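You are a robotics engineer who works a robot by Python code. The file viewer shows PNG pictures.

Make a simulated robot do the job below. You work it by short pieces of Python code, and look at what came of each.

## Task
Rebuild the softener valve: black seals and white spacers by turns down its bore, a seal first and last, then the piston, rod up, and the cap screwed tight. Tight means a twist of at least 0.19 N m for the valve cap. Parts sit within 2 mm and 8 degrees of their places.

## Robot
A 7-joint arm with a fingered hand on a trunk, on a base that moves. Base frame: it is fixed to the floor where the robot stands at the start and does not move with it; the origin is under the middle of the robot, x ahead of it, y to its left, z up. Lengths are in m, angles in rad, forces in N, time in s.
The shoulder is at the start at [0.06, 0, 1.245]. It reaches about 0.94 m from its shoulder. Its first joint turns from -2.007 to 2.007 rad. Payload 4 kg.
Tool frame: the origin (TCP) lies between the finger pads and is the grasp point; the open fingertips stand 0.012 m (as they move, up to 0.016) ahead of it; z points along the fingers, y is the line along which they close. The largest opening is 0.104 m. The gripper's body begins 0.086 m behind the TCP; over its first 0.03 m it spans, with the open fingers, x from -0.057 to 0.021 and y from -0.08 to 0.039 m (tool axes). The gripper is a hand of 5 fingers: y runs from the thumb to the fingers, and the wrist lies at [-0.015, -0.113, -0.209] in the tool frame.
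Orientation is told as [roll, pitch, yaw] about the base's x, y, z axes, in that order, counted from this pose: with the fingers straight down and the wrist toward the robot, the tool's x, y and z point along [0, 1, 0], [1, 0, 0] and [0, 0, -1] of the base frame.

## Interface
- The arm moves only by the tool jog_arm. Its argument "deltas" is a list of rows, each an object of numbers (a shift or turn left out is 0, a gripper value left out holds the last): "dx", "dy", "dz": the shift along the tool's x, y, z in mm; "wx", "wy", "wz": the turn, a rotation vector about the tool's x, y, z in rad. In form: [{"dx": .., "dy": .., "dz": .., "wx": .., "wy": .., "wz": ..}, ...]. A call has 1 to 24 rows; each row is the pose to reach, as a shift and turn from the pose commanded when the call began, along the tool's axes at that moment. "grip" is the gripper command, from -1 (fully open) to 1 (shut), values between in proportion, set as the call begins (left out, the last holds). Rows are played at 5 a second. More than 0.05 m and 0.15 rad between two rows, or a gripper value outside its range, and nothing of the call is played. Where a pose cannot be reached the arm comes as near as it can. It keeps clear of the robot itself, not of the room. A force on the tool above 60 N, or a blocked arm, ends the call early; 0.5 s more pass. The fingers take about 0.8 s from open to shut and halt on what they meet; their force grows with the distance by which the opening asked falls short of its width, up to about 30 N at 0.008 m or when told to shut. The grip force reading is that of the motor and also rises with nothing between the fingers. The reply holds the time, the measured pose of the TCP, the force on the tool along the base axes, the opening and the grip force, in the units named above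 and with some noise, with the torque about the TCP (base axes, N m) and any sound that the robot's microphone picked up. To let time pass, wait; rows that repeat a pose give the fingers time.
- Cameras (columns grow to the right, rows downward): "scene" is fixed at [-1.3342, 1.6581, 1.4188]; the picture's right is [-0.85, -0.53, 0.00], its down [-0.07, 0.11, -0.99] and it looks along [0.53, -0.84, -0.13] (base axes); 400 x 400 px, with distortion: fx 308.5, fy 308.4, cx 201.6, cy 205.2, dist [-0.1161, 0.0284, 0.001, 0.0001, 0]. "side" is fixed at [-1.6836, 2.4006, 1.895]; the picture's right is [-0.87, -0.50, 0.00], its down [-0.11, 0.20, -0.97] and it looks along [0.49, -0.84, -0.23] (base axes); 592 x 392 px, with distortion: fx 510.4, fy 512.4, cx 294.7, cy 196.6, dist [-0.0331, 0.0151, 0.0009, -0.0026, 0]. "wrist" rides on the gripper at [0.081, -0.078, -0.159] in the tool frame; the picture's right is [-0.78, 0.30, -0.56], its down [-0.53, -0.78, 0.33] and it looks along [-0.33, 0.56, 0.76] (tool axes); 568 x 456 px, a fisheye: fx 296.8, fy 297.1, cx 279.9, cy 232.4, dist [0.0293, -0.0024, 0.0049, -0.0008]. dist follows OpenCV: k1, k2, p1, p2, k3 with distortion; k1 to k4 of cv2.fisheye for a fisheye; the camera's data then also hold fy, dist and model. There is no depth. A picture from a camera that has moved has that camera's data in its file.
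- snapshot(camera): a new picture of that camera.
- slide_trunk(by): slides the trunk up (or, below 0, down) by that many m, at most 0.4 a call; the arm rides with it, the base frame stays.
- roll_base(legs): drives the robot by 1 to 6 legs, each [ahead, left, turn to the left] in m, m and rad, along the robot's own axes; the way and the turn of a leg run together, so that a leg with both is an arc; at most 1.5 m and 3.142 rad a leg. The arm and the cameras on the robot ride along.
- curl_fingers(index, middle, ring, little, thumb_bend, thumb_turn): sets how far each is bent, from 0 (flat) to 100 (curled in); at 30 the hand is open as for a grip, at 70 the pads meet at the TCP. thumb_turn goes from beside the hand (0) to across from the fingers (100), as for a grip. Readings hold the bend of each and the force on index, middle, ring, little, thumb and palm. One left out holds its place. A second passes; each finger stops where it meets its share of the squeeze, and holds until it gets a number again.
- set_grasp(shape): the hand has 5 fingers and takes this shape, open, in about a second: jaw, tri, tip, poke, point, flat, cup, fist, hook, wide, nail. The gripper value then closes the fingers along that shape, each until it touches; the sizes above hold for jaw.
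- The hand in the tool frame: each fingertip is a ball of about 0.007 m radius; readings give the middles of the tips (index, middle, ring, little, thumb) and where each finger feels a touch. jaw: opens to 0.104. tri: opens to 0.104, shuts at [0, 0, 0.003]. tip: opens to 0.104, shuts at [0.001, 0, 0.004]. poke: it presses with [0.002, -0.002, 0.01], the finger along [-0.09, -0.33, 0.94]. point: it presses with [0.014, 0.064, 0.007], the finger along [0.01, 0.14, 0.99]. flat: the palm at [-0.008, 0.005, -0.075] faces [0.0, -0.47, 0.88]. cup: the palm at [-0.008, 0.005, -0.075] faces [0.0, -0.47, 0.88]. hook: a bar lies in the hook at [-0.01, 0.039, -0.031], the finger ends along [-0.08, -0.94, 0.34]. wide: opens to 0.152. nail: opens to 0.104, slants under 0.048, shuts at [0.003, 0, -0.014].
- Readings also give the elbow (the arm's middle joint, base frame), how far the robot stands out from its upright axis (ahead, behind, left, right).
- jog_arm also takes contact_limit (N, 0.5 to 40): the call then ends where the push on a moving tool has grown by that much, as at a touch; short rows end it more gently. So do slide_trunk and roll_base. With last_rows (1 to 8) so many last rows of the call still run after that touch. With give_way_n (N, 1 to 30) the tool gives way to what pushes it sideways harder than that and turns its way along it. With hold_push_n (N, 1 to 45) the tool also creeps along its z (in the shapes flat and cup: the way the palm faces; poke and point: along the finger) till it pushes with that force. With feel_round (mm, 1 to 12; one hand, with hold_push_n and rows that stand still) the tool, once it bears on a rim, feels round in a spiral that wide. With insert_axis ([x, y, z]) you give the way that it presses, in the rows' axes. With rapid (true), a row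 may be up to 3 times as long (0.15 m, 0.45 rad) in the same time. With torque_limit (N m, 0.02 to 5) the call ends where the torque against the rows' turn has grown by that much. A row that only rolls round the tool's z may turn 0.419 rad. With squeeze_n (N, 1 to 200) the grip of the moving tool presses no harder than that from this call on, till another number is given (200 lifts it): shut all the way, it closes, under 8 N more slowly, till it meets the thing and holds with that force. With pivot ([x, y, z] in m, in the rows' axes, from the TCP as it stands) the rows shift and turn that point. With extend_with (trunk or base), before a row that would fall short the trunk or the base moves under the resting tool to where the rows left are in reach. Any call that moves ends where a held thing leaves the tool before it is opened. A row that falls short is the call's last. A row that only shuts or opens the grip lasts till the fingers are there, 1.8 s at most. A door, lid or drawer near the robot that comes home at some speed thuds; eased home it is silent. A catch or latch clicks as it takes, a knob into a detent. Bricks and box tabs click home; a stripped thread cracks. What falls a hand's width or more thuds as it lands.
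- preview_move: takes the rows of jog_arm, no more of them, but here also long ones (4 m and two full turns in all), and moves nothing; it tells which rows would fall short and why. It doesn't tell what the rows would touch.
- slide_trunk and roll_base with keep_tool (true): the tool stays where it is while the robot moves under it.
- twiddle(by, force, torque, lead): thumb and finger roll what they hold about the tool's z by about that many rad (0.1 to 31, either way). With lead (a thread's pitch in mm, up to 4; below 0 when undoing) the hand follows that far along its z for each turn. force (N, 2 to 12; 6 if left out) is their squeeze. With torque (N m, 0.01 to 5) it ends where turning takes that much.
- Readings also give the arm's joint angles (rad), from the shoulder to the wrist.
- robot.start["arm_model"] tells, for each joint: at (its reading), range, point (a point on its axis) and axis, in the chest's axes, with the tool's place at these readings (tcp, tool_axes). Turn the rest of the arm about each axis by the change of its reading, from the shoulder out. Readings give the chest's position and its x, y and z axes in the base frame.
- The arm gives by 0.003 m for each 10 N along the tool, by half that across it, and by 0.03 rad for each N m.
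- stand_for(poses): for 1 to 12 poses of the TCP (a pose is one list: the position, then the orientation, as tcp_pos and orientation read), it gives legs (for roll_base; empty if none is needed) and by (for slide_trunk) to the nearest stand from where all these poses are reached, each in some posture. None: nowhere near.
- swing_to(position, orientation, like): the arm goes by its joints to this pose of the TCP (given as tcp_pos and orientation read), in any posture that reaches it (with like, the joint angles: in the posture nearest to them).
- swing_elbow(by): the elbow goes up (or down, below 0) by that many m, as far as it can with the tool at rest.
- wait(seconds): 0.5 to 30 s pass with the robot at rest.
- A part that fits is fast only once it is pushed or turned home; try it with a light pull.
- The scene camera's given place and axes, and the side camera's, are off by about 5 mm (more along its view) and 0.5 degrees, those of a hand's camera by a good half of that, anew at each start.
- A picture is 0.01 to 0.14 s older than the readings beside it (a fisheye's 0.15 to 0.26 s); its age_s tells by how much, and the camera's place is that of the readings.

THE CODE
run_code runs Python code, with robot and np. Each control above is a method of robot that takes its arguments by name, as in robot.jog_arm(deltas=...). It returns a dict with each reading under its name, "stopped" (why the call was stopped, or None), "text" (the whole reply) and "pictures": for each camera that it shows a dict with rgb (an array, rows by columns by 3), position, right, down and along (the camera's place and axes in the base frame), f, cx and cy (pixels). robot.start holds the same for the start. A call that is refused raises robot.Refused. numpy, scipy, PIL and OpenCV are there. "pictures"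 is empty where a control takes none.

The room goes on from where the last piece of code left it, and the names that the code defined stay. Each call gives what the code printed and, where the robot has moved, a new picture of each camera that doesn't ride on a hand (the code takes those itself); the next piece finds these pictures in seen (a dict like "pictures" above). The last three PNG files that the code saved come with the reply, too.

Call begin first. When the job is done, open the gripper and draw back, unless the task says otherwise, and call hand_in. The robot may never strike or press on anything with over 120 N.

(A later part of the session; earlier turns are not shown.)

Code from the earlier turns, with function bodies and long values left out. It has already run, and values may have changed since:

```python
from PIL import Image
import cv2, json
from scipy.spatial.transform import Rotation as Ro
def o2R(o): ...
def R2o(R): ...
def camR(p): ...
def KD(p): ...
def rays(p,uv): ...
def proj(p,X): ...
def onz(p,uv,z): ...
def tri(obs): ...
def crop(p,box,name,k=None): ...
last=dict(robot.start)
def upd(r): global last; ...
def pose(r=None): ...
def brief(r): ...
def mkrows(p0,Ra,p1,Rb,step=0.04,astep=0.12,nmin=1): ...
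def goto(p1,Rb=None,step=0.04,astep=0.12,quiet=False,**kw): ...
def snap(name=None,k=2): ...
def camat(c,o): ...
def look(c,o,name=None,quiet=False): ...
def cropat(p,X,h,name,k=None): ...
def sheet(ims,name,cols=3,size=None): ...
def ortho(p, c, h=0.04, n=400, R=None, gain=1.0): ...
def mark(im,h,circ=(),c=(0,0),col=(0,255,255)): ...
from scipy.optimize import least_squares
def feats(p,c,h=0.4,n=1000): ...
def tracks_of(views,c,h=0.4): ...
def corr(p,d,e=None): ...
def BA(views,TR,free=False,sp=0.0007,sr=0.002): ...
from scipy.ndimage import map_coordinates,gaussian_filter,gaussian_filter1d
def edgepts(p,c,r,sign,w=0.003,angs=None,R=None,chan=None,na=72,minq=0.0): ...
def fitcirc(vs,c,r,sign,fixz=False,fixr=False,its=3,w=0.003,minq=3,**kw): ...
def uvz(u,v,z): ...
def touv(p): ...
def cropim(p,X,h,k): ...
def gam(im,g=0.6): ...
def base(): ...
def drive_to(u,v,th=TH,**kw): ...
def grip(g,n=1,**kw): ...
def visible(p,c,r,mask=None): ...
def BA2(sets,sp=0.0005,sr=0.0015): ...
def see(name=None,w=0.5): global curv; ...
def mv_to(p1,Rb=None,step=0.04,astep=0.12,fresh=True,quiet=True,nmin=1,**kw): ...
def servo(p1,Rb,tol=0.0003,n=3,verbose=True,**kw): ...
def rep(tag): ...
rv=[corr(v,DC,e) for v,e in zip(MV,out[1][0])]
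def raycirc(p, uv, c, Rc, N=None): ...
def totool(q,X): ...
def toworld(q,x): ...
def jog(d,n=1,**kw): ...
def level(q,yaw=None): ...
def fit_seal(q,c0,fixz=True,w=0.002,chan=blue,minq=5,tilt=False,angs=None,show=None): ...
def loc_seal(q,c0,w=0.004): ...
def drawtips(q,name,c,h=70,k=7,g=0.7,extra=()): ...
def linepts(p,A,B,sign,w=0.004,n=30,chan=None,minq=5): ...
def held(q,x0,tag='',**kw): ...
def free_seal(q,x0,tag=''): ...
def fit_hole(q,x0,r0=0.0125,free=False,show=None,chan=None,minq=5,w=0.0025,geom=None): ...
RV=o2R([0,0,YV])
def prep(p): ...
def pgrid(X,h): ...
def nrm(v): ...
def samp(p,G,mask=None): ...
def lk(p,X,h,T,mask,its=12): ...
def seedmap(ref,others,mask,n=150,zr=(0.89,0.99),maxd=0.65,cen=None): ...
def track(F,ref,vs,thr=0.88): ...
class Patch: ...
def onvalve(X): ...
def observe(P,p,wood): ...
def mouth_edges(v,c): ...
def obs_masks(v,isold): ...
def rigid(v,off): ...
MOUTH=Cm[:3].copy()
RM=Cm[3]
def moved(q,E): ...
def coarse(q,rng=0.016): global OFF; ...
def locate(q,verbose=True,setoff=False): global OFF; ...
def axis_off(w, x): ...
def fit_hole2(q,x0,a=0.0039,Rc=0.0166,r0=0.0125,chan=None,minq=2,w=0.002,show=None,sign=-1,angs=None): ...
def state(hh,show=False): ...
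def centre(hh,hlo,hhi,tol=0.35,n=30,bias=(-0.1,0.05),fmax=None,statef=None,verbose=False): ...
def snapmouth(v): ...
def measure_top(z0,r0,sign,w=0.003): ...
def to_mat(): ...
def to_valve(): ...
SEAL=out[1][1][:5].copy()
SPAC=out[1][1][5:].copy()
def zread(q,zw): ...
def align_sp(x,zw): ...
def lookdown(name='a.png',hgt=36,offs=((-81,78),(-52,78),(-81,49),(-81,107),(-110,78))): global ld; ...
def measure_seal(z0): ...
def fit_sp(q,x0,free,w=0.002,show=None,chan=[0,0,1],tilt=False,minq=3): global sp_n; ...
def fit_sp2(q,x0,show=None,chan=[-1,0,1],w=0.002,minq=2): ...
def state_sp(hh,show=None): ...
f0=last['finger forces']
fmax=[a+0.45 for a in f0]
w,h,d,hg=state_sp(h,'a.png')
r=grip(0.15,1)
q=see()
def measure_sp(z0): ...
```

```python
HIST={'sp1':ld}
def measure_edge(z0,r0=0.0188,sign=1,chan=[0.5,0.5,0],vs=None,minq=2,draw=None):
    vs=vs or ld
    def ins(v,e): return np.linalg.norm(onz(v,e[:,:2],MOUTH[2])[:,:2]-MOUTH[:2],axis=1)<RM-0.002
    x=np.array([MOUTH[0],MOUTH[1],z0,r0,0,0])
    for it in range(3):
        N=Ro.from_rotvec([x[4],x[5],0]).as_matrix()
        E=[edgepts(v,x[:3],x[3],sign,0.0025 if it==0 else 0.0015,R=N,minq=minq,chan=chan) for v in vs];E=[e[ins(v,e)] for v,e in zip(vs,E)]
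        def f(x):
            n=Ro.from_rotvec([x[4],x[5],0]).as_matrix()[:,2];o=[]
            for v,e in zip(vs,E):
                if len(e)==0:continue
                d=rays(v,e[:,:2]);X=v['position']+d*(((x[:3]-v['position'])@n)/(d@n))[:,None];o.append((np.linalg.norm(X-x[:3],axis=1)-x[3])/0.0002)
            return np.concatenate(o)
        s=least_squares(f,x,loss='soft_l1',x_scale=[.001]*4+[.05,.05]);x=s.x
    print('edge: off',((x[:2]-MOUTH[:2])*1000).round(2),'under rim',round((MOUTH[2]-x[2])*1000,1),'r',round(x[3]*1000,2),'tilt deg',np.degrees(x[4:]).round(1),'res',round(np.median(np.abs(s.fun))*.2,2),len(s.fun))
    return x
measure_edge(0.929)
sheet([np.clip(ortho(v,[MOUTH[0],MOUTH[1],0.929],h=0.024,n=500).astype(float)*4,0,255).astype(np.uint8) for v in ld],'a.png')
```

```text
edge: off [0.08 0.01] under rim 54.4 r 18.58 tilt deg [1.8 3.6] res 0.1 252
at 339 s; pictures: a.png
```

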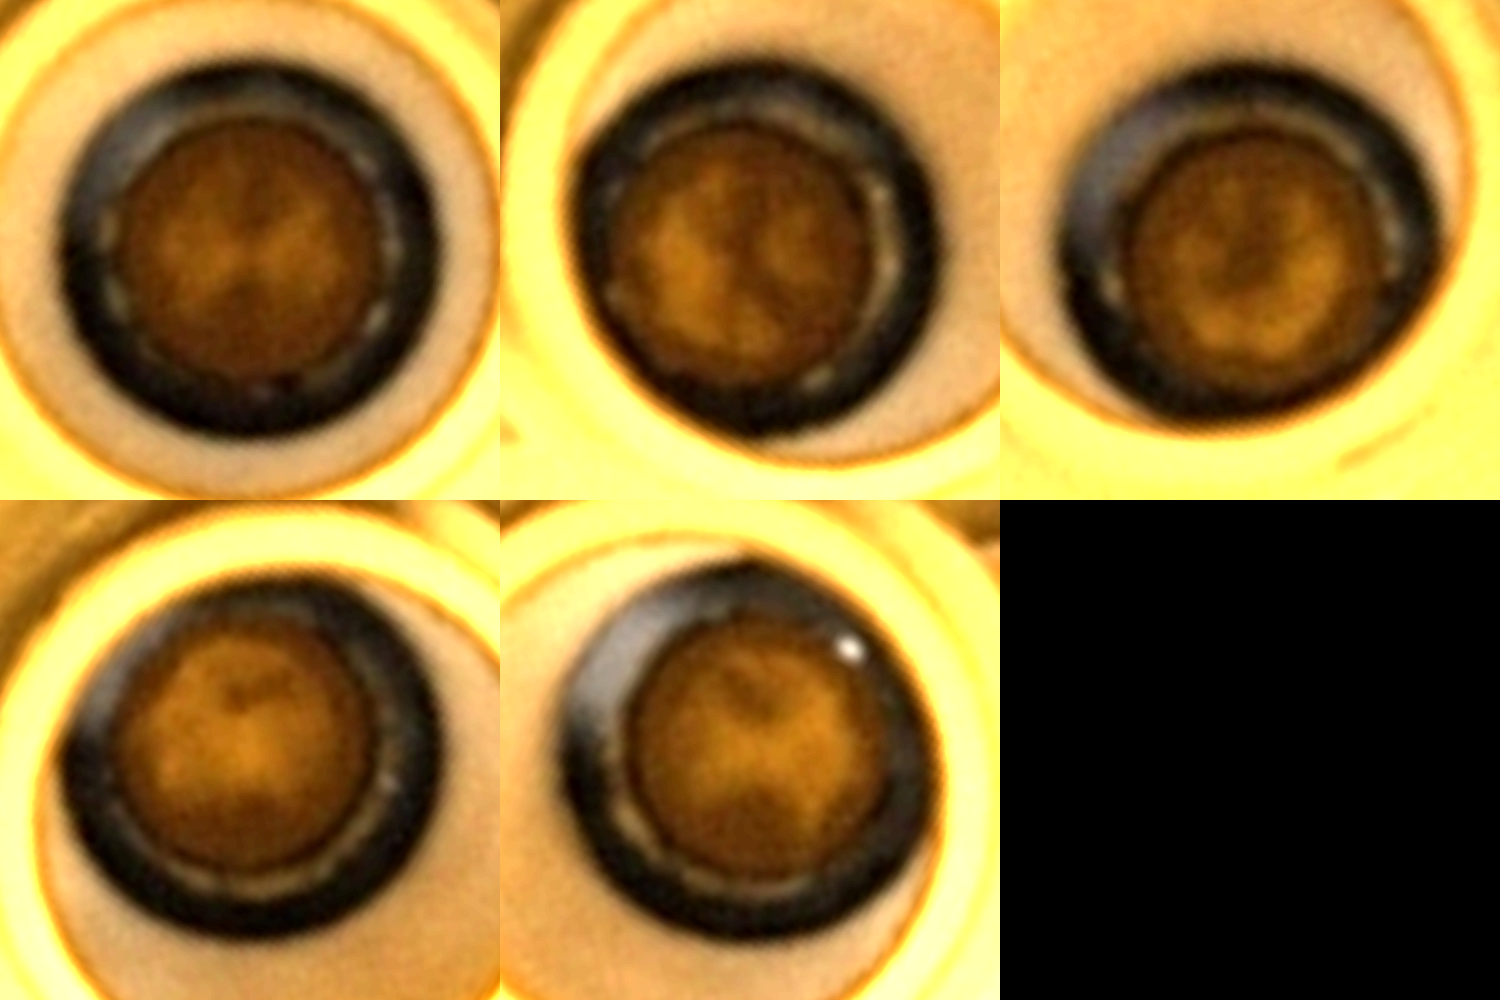

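```python
TGT=np.array([-0.2,-0.7,5.4])
def pick_seal(k):
    c0=SEAL[k];grip(0.0,1)
    mv_to(c0+[0,0,0.045],[0,0,0.42]);q=see()
    cp,cs=loc_seal(q,c0);assert np.linalg.norm(cp-c0)<0.006
    d=totool(q,cs)*1000-TGT;jog(np.r_[d-[0,0,16],level(q,0.42)],n=2)
    q=see();cp,cs=loc_seal(q,np.r_[cp[:2],c0[2]])
    d=totool(q,cs)*1000-TGT;r=jog(d-[0,0,4],n=2,contact_limit=3);assert not r['stopped']
    dz=[]
    for i in range(9):
        q=see();cp,cs=loc_seal(q,np.r_[cp[:2],c0[2]]);x1=totool(q,cs);x2=totool(q,fit_seal(q,cs,fixz=False)[0]);x=(x1+x2)/2;dz.append(zread(q,c0[2]-0.0016)-x[2])
        d=x*1000-TGT
        if np.abs(d[:2]).max()<0.65 and abs(d[2])<0.5:break
        jog(d*0.75)
    else: assert np.abs(d).max()<1.1
    print('  reading-minus-size',(np.array(dz)*1000).round(2),'pre',(x*1000).round(2))
    r=grip(1,1,squeeze_n=3);q=see();h=held(q,x,'gripped');assert 0.027<last['width']<0.036
    jog([0,0,-12],n=3);q=see();h=held(q,h,'lifted',show='a.png')
    jog([0,0,-40],n=2);return h
to_mat()
h=pick_seal(1)
```

```text
t 346.0 p [0.6157, -0.1204, 1.1009] o [-0.003, 0.0, 0.439] F [-0.2, 0.4, 0.8] M [0.01, -0.02, 0.0] w 0.0434 gf 0.1 ff [0.0, 0.0, 0.0, 0.0, 0.0, 0.0]  
   base [ 0.0147 -0.3854  0.    ] 0.246
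   peg(tool) [-0.51  1.04 42.51] seal [-0.45  1.47 44.12] free [-1.02  1.97 45.35] worldz 0.9206 res 0.11 0.11 72 66
   peg(tool) [ 0.56 -3.47 20.39] seal [ 0.46 -3.04 21.99] free [ 0.16 -2.78 22.59] worldz 0.9212 res 0.07 0.11 72 63
   peg(tool) [-0.52 -1.26  7.32] seal [-0.6  -0.74  8.92] free [-1.33 -0.1  10.4 ] worldz 0.9199 res 0.09 0.15 72 55
   peg(tool) [-0.26 -0.91  5.53] seal [-0.36 -0.45  7.13] free [-0.63 -0.2   7.69] worldz 0.9201 res 0.08 0.1 72 65
   peg(tool) [ 0.06 -1.04  4.72] seal [-0.04 -0.6   6.32] free [-0.11 -0.54  6.45] worldz 0.919 res 0.1 0.08 72 62
   peg(tool) [-0.02 -1.32  3.39] seal [-0.09 -0.83  4.99] free [-0.5  -0.47  5.84] worldz 0.9188 res 0.11 0.12 72 64
  reading-minus-size [ 0.22  0.27 -0.23 -0.5 ] pre [-0.3  -0.65  5.41]
gripped ring(tool) [-0.48 -0.57  5.41] free [-0.69 -0.39  6.03] tilt [1.  0.9] res 0.15 43 w 0.032 ff [2.0, 1.3, 0.0, 0.0, 3.2, 0.1]
a.png box (223, 241, 323, 341) k 8
lifted ring(tool) [-0.56 -0.56  5.41] free [-0.6  -0.62  5.76] tilt [2.1 1.3] res 0.17 39 w 0.032 ff [2.0, 1.3, 0.0, 0.0, 3.1, 0.1]
at 360 s; pictures: scene, side, a.png
```

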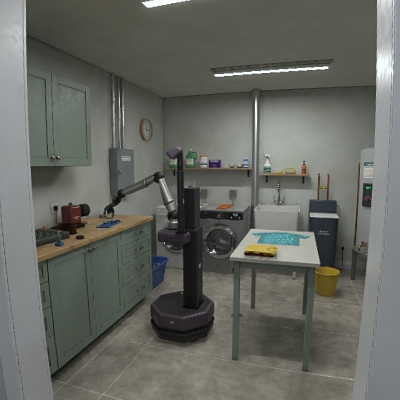

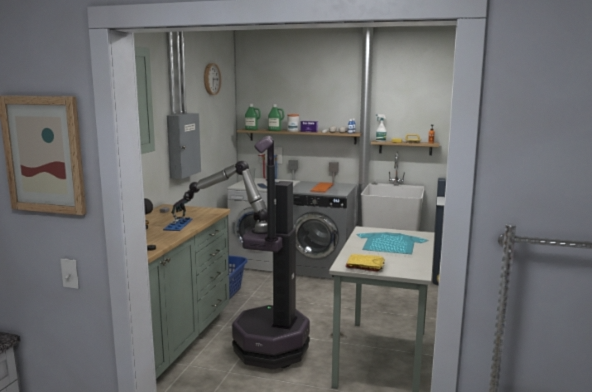

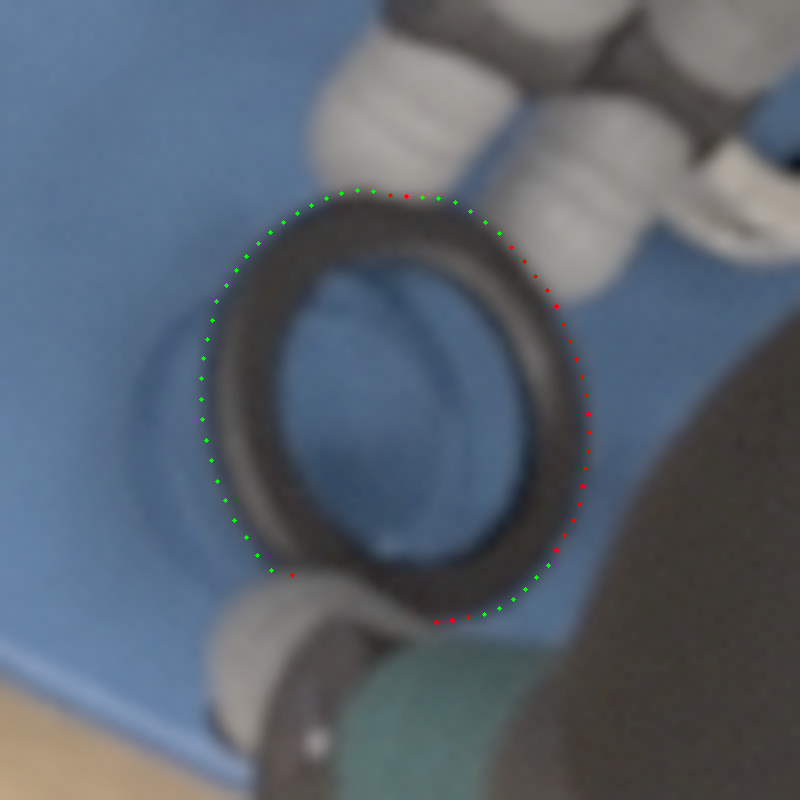

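```python
def bring_seal(h):
    to_valve();q=see();x,g=fit_hole(q,h,geom=None);h=x
    assert abs(g[0]-g[1]-0.01275)<0.0003,g
    mv_to(MOUTH+[0,0,0.04],RV);q=see();coarse(q,0.006);w=locate(q,setoff=True)
    d,hg=axis_off(w,h);jog(np.r_[d+[0,0,hg-16],level(w)],n=2);q=see();w=locate(q);d,hg=axis_off(w,h)
    r=jog(d*0.85+[0,0,hg-10],n=2,contact_limit=2)
    w,h,d,hg=state(h);fmax=[a+0.45 for a in last['finger forces']];lo=12.5-h[2]*1000
    ok,w,h,d,hg=centre(h,lo,lo+1.3,fmax=fmax,verbose=True)
    drawtips(w,'a.png',MOUTH,h=60,k=8,g=0.6,extra=[(MOUTH,RM,(0,255,255))]);return ok,h
ok,h=bring_seal(h);print(ok)
```

```text
t 366.3 p [0.3926, 0.7933, 1.1032] o [0.004, 0.007, 0.424] F [-0.2, 0.5, -0.3] M [0.0, -0.01, 0.02] w 0.0319 gf 3.1 ff [1.8, 1.6, 0.0, 0.0, 3.3, 0.0]  
   | touch: [[0.0057, 0.0159, 0.0044], [-0.0061, 0.0164, 0.0038], -, -, [0.0, -0.0178, 0.0033]]
   base [0.0092 0.598  0.    ] 0.253
   hole [-0.64 -0.62  5.41] Rc,a 16.78 3.97 res 0.05 72
coarse (np.float64(0.9671907274131288), np.float64(0.0), np.float64(0.0))
   loc n 63 res 0.34 E [ 0.5 -0.5 -0.3  1.7 -0.5  1.1] mouth(tool) [-0.34 -0.53 39.35] tilt [ 2.9 -1.6]
   loc n 65 res 0.58 E [-0.2 -0.4 -0.2  1.2  1.3 -0.7] mouth(tool) [-0.7  -1.11 20.54] tilt [-2.5  1.5]
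   loc n 61 res 0.46 E [ 1.  -0.7 -0.7  1.9  1.   0.3] mouth(tool) [-0.69 -0.41 14.76] tilt [-2.2  1.1]
   hole [-0.72 -0.69  5.41] 16.53 0.09 68 | red [-0.64 -0.85  5.41] 16.49 0.1 64
  => off [-0.03  0.35] height 9.35 [1.8, 1.6, 0.1, 0.0, 3.2, 0.1]
0 off [-0.14  0.27] h 9.52 x [-0.67 -0.76  5.41] [1.7, 1.7, 0.0, 0.0, 3.2, 0.0]
1 off [-0.23  0.43] h 7.08 x [-0.81 -0.62  5.41] [1.7, 1.7, 0.0, 0.0, 3.3, 0.0]
2 off [0.27 0.85] h 8.39 x [-0.7  -1.44  5.41] [1.8, 1.5, 0.0, 0.0, 2.8, 0.0]
3 off [-0.19  0.41] h 7.63 x [-0.73 -1.33  5.41] [1.7, 1.5, 0.0, 0.1, 2.7, 0.1]
4 off [0.53 0.94] h 7.74 x [-0.72 -1.41  5.41] [1.8, 1.5, 0.0, 0.0, 2.8, 0.1]
5 off [ 1.16 -0.24] h 7.96 x [-0.75 -1.48  5.41] [1.8, 1.7, 0.0, 0.0, 3.0, 0.0]
6 off [ 0.94 -0.74] h 8.06 x [-1.14 -1.29  5.41] [2.0, 1.6, 0.1, 0.0, 3.2, 0.1]
7 off [ 0.3  -0.82] h 8.04 x [-0.61 -1.22  5.41] [2.0, 1.6, 0.0, 0.1, 3.2, 0.0]
8 off [-0.08 -0.14] h 7.96 x [-0.86 -1.18  5.41] [1.5, 1.7, 0.1, 0.0, 2.7, 0.0]
a.png box (207, 234, 327, 354) k 8
True
at 380 s; pictures: scene, side, a.png
```

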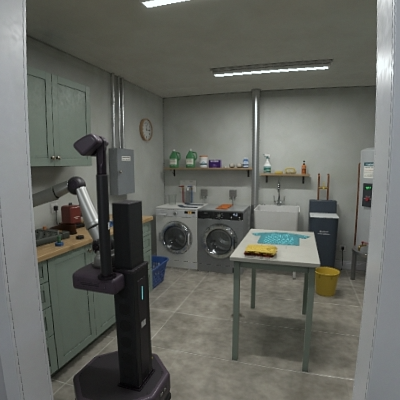

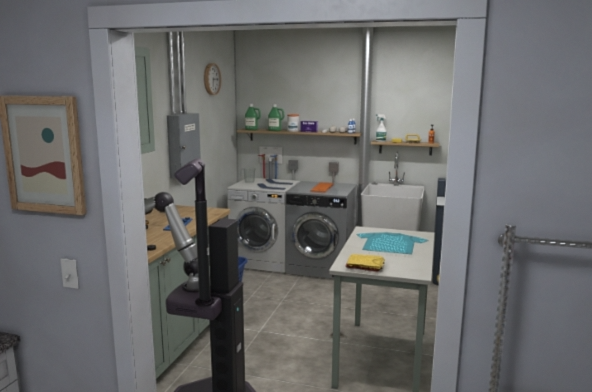

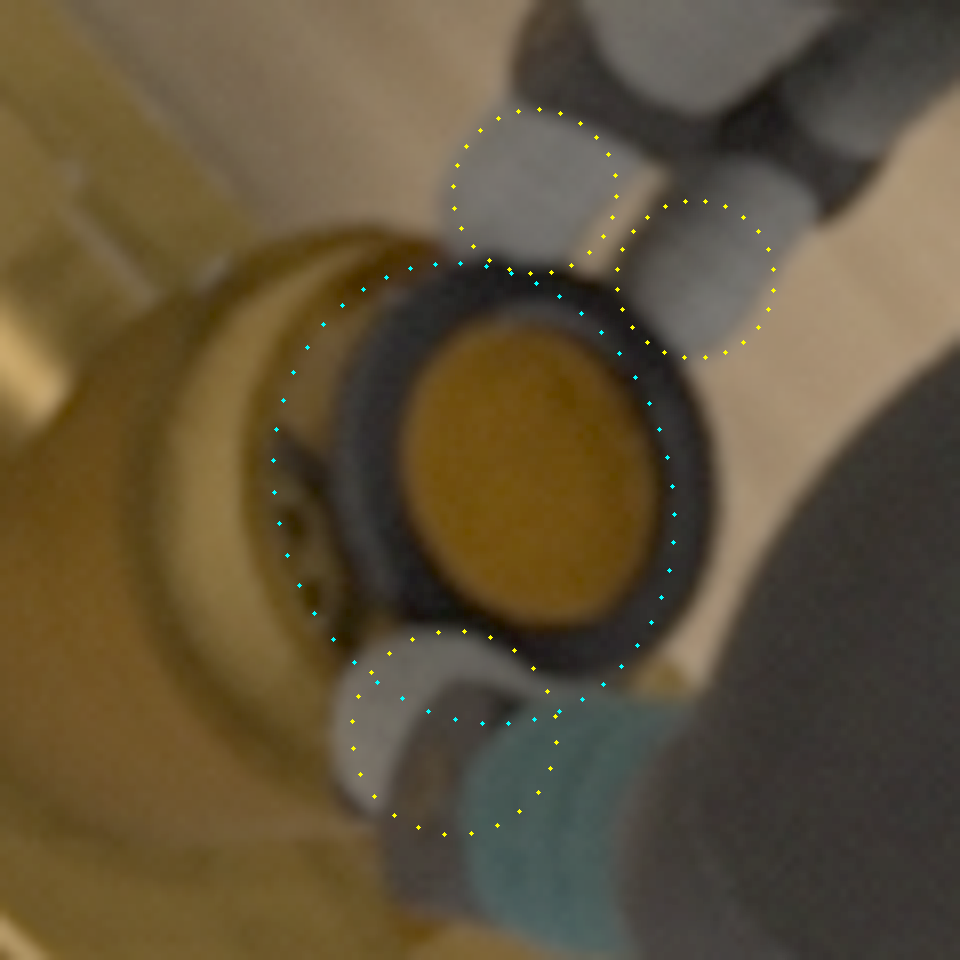

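```python
def drop_seal(h,zexp,tag):
    lo=12.5-h[2]*1000;fmax=[a+0.7 for a in last['finger forces']]
    ok,w,h,d,hg=centre(h,lo,lo+1.4,fmax=fmax,tol=0.4)
    assert ok
    r=grip(0.2,1);brief(r);q=see();drawtips(locate(q),'b.png',MOUTH,h=60,k=8,g=0.6)
    lookdown();HIST[tag]=ld;measure_seal(zexp);measure_edge(zexp)
drop_seal(h,MOUTH[2]-0.0515,'s2')
```

```text
0 off [ 0.27 -0.12] h 8.03 x [-1.27 -1.21  5.41] [1.9, 1.5, 0.0, 0.0, 3.0, 0.1]
t 382.1 p [0.4179, 0.922, 0.998] o [-0.004, 0.002, 0.549] F [0.7, 0.3, 0.2] M [0.03, 0.01, 0.0] w 0.0423 gf 0.0 ff [0.1, 0.1, 0.0, 0.1, 0.0, 0.1]  
   | mean force: [-0.03, -0.18, -0.18]
   | joints allow a turn about the tool's z of: [2.094, -1.92]
   loc n 62 res 0.47 E [ 0.6 -0.5 -1.   1.2  1.5 -0.7] mouth(tool) [-0.91 -1.3  13.43] tilt [-2.2  1.2]
b.png box (206, 234, 326, 354) k 8
seal: off [-0.53  1.33] centre under rim 47.2 Rc 16.61 tilt deg [28.  11.3] res 0.33
edge: off [-0.18  0.71] under rim 44.2 r 18.72 tilt deg [11.5  8.6] res 0.26 254
at 392 s; pictures: scene, side, b.png, a.png
```

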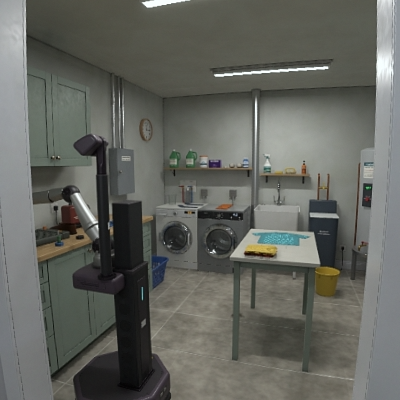

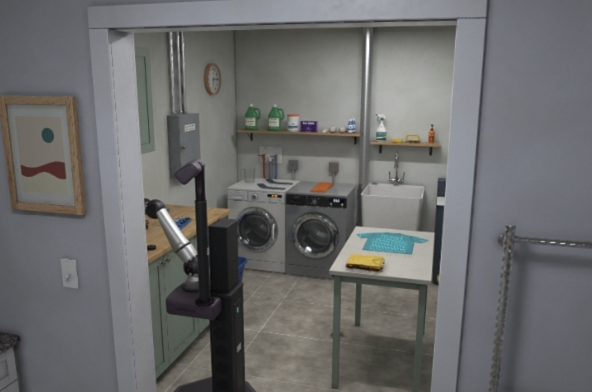

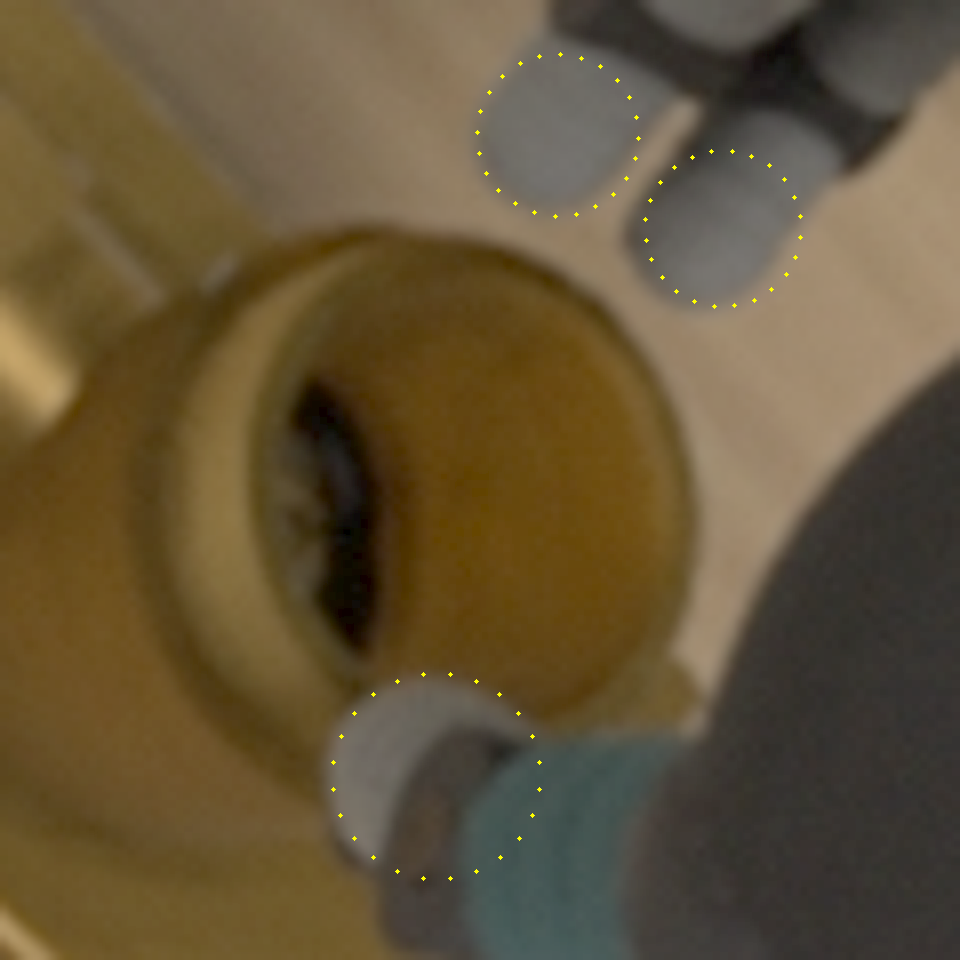

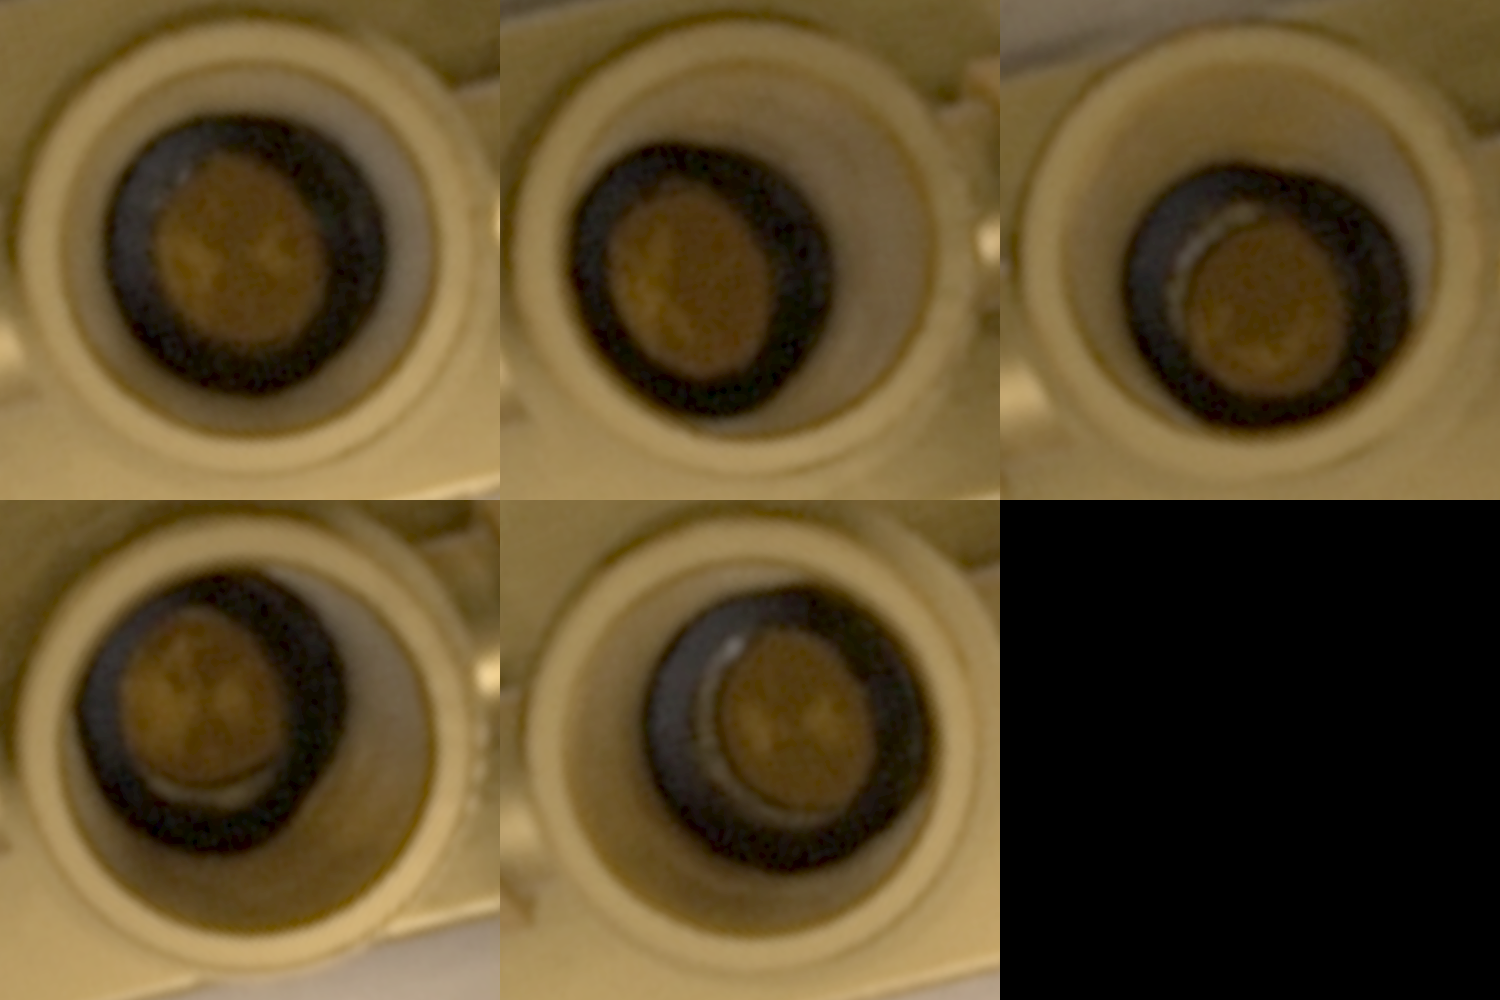

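```python
def torus_sil(v,c,N,Rc,a,outer,angs):
    out_=[]
    for t in angs:
        er=N[:,0]*np.cos(t)+N[:,1]*np.sin(t);et=-N[:,0]*np.sin(t)+N[:,1]*np.cos(t);P=c+Rc*er
        d=P-v['position'];d/=np.linalg.norm(d);n=np.cross(et,d);n/=np.linalg.norm(n)
        if (n@er>0)!=outer:n=-n
        out_.append(np.r_[P+a*n,n])
    return np.array(out_)
def fit_tilted(vs,x0,show='a.png',its=4):
    x=np.array(x0,float)
    for it in range(its):
        N=Ro.from_rotvec([x[3],x[4],0]).as_matrix();up=np.arctan2(N[2,1],N[2,0]);E=[]
        for v in vs:
            g=gaussian_filter(v['rgb'].astype(float)@[.6,.4,0],0.6);e=[]
            for outer,angs in((True,up+np.linspace(-1.6,1.6,33)),(False,up+np.pi+np.linspace(-1.5,1.5,31))):
                for S in torus_sil(v,x[:3],N,0.01565,0.003,outer,angs):
                    rs=np.linspace(-1,1,31)*(0.003 if it<2 else 0.0015);uv=proj(v,S[:3]+np.outer(rs,S[3:]))
                    if np.linalg.norm(onz(v,uv[-1],MOUTH[2])[0,:2]-MOUTH[:2])>RM-0.0005:continue
                    d=np.gradient(map_coordinates(g,[uv[:,1],uv[:,0]],order=3,prefilter=False));k=d.argmax()
                    if 0<k<30:e.append(uv[k])
            E.append(np.array(e))
        f=lambda x:np.concatenate([(raycirc(v,e,x[:3],0.01565,Ro.from_rotvec([x[3],x[4],0]).as_matrix())-x[5])/0.0002 for v,e in zip(vs,E)])
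        s=least_squares(f,x,loss='soft_l1',x_scale=[.001]*3+[.05,.05,.001]);x=s.x
    N=Ro.from_rotvec([x[3],x[4],0]).as_matrix();n=N[:,2];hi=-n[:2]/np.linalg.norm(n[:2])
    print('off',((x[:2]-MOUTH[:2])*1000).round(2),'under rim',round((MOUTH[2]-x[2])*1000,1),'tilt',np.degrees(np.arccos(n[2])).round(1),'high dir',hi.round(2),'a',round(x[5]*1000,2),'res',round(np.median(np.abs(s.fun))*.2,2))
    ims=[]
    for v in vs:
        im=np.clip(ortho(v,np.r_[MOUTH[:2],x[2]],h=0.026,n=500).astype(float)*3.2,0,255).astype(np.uint8)
        for outer in(True,False):
            S=torus_sil(v,x[:3],N,0.01565,x[5],outer,np.arange(40)*np.pi/20);X=onz(v,proj(v,S[:,:3]),x[2])-MOUTH
            for p in X:cv2.circle(im,(int(249.5-p[1]/0.052*500),int(249.5-p[0]/0.052*500)),1,(0,255,255),-1)
        ims.append(im)
    sheet(ims,show);return x
xt=fit_tilted(ld,[MOUTH[0]-0.0005,MOUTH[1]+0.002,MOUTH[2]-0.044,np.radians(30),np.radians(9),0.003])
mv_to(MOUTH+[-0.05,0,0.12],RV)
r=upd(robot.set_grasp(shape='point'));print(r['bend'],(np.array(r['fingertips'])*1000).round(1).tolist());q=see('w.png')
```

```text
off [-0.68  1.83] under rim 43.7 tilt 30.4 high dir [-0.38  0.93] a 2.77 res 0.18
[27.0, 98.0, 96.0, 96.0, 100.0, 61.0] [[14.1, 64.1, -1.3], [-9.8, -7.2, -54.2], [-24.8, -11.0, -56.9], [-37.5, -11.1, -61.1], [18.3, 34.4, -28.5]]
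at 395 s; pictures: scene, side, a.png, w.png
```

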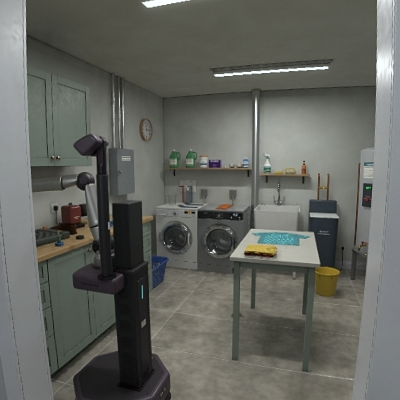

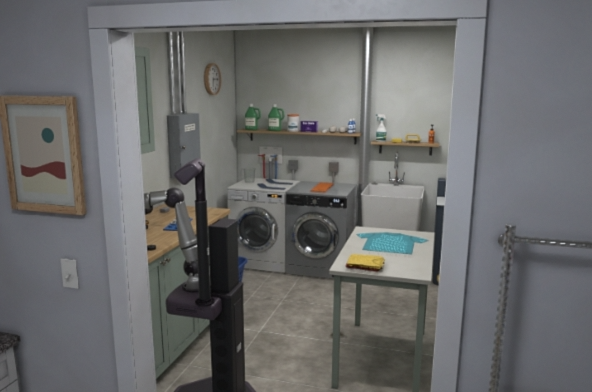

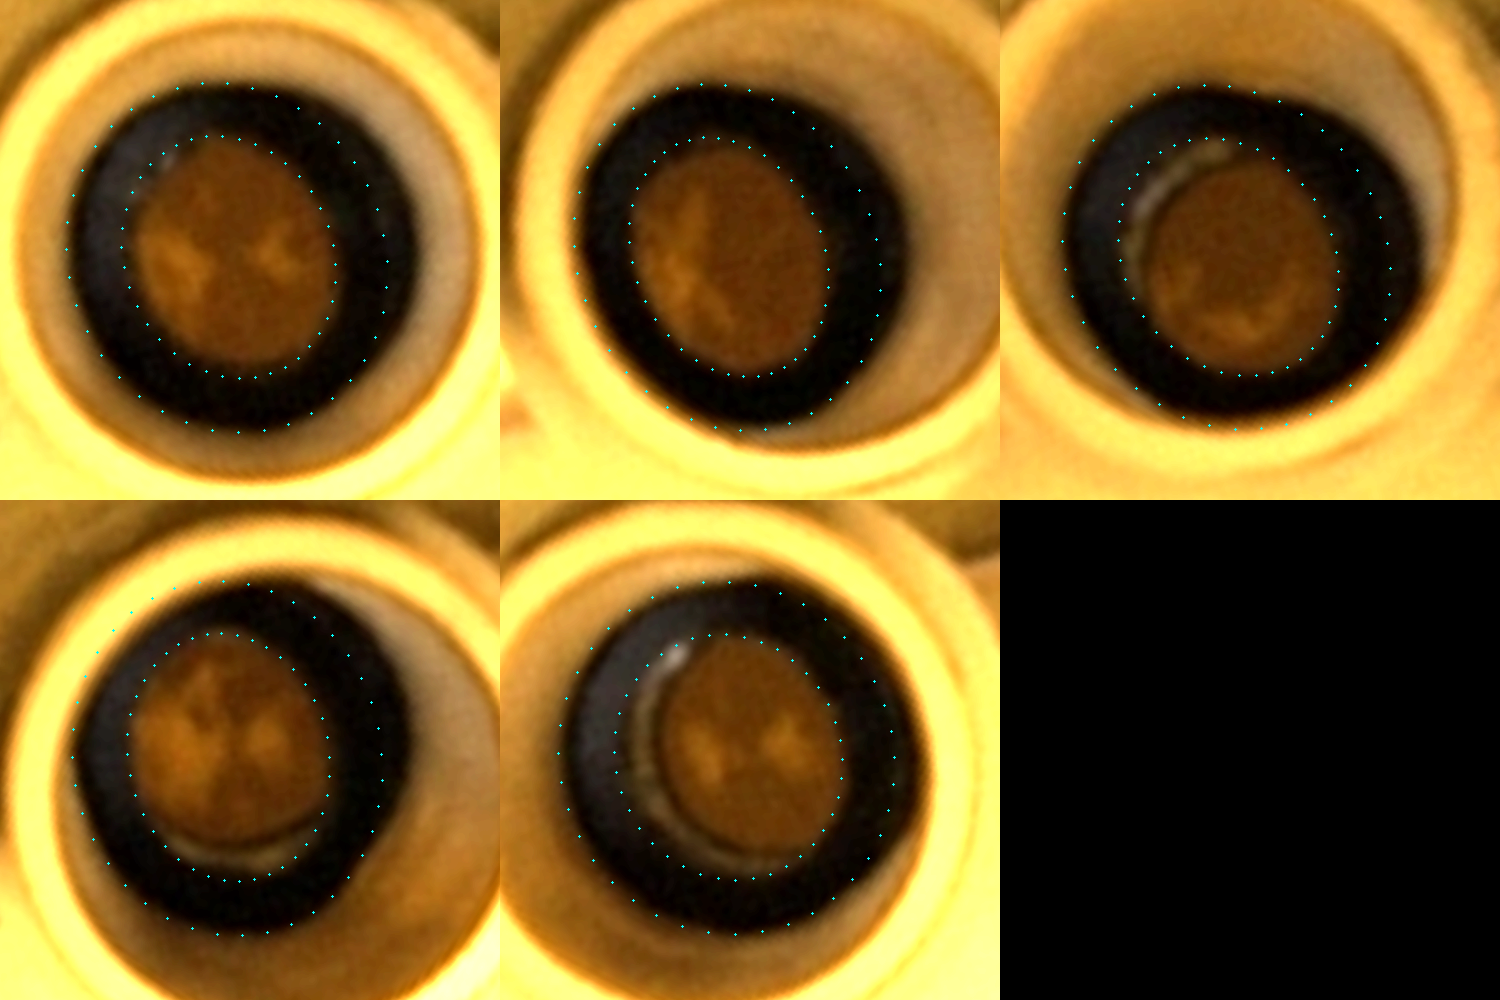

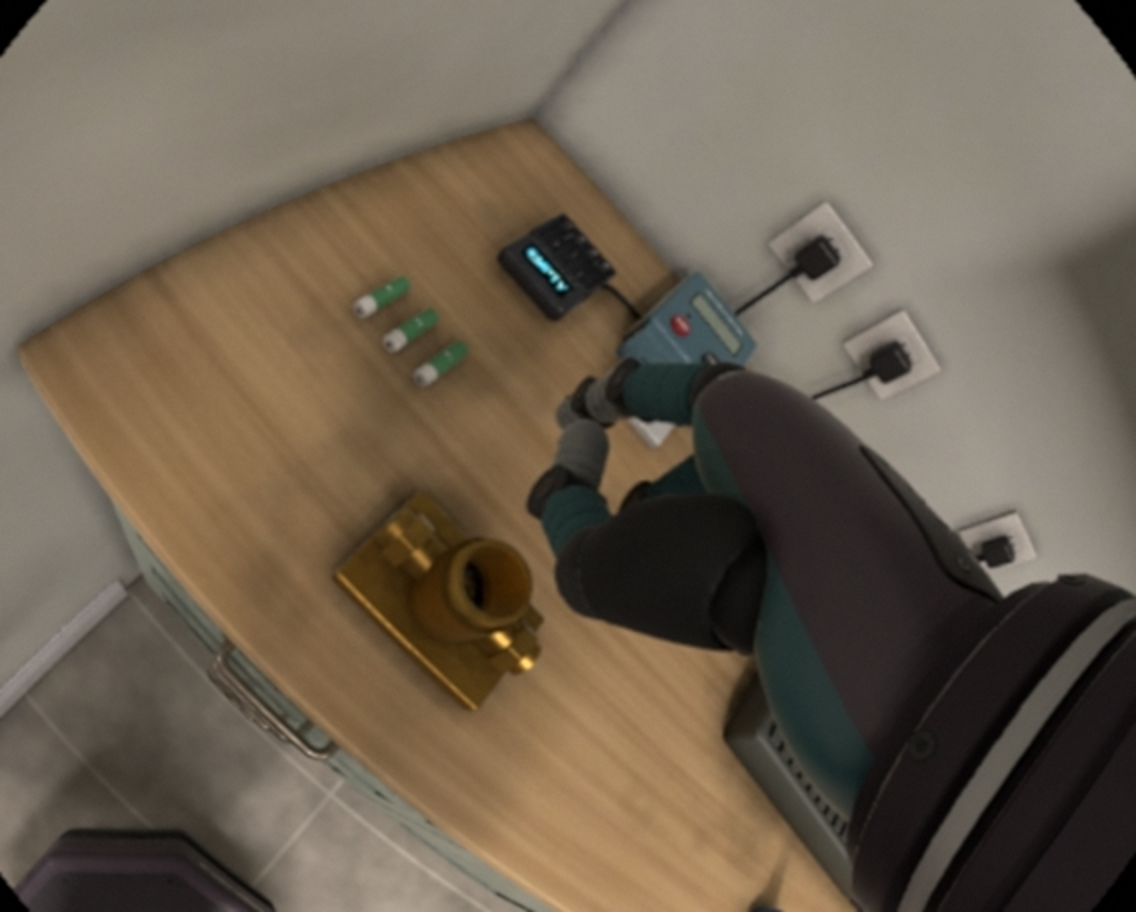

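```python
ims=[];FT={}
for kw in [dict(index=27,thumb_bend=30,thumb_turn=100),dict(index=14),dict(index=0,middle=100,ring=100,little=100)]:
    r=upd(robot.curl_fingers(**kw));print(kw,r['bend'],(np.array(r['fingertips'])*1000).round(1).tolist());q=see();FT[kw['index']]=q
    ims.append(gam(Image.fromarray(q['rgb']).crop((220,110,470,360)).resize((750,750),Image.BICUBIC),0.65))
sheet(ims,'a.png',cols=2)
```

```text
{'index': 27, 'thumb_bend': 30, 'thumb_turn': 100} [30.0, 100.0, 100.0, 100.0, 86.0, 90.0] [[7.4, 60.2, 1.9], [-9.5, -6.1, -58.6], [-25.3, -9.9, -61.8], [-36.3, -9.7, -67.1], [15.0, 16.6, -11.4]]
{'index': 14} [22.0, 100.0, 100.0, 100.0, 41.0, 99.0] [[8.5, 69.3, -2.0], [-9.5, -6.1, -58.6], [-25.3, -9.9, -61.8], [-36.3, -9.7, -67.1], [10.0, -15.7, 3.1]]
{'index': 0, 'middle': 100, 'ring': 100, 'little': 100} [26.0, 100.0, 100.0, 100.0, 33.0, 97.0] [[8.5, 64.1, 0.7], [-9.5, -6.1, -58.6], [-25.3, -9.9, -61.8], [-36.3, -9.7, -67.1], [0.6, -52.7, 3.6]]
at 401 s; pictures: scene, side, a.png
```

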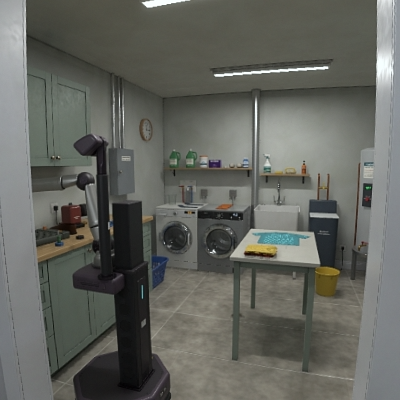

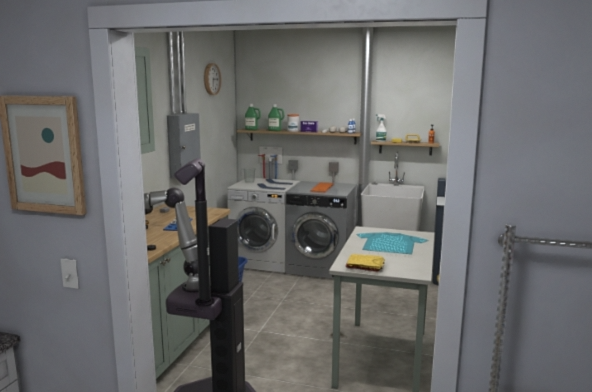

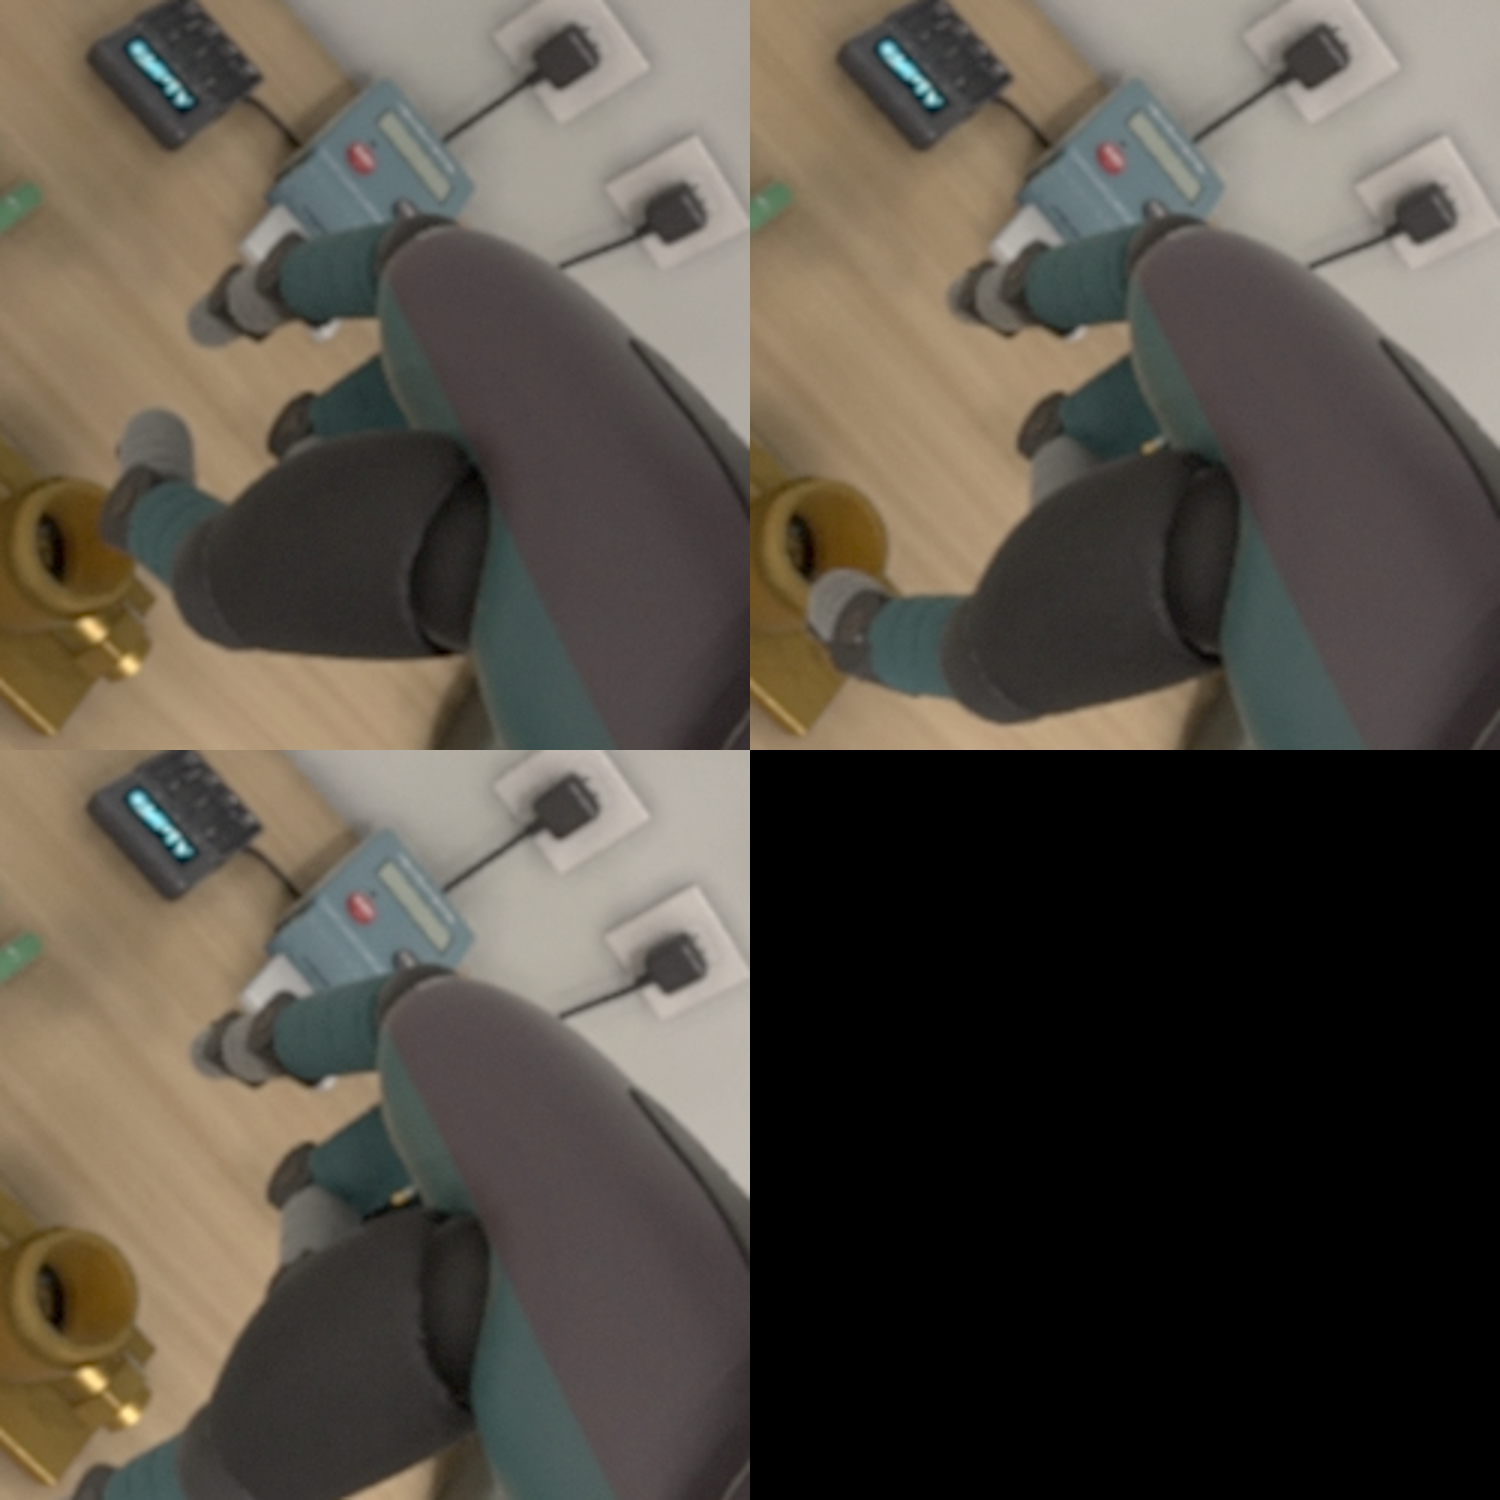

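```python
upd(robot.jog_arm(deltas=[{}],squeeze_n=200))
ims=[]
for kw in [dict(index=0),dict(index=10),dict(index=20)]:
    r=upd(robot.curl_fingers(**kw));r=upd(robot.wait(seconds=2.5));print(kw,r['bend'],(np.array(r['fingertips'])*1000).round(1).tolist());q=see();FT[kw['index']]=q
    ims.append(gam(Image.fromarray(q['rgb']).crop((220,110,470,360)).resize((750,750),Image.BICUBIC),0.65))
sheet(ims,'a.png',cols=2)
```

```text
{'index': 0} [0.0, 100.0, 100.0, 100.0, 30.0, 97.0] [[12.2, 96.2, -25.6], [-9.5, -6.1, -58.6], [-25.3, -9.9, -61.8], [-36.3, -9.7, -67.1], [0.1, -59.3, 1.4]]
{'index': 10} [10.0, 100.0, 100.0, 100.0, 30.0, 97.0] [[10.6, 85.7, -13.3], [-9.5, -6.1, -58.6], [-25.3, -9.9, -61.8], [-36.3, -9.7, -67.1], [0.1, -59.3, 1.4]]
{'index': 20} [19.0, 100.0, 100.0, 100.0, 30.0, 97.0] [[8.2, 73.5, -3.3], [-9.5, -6.1, -58.6], [-25.3, -9.9, -61.8], [-36.3, -9.7, -67.1], [0.1, -59.3, 1.4]]
at 415 s; pictures: scene, side, a.png
```

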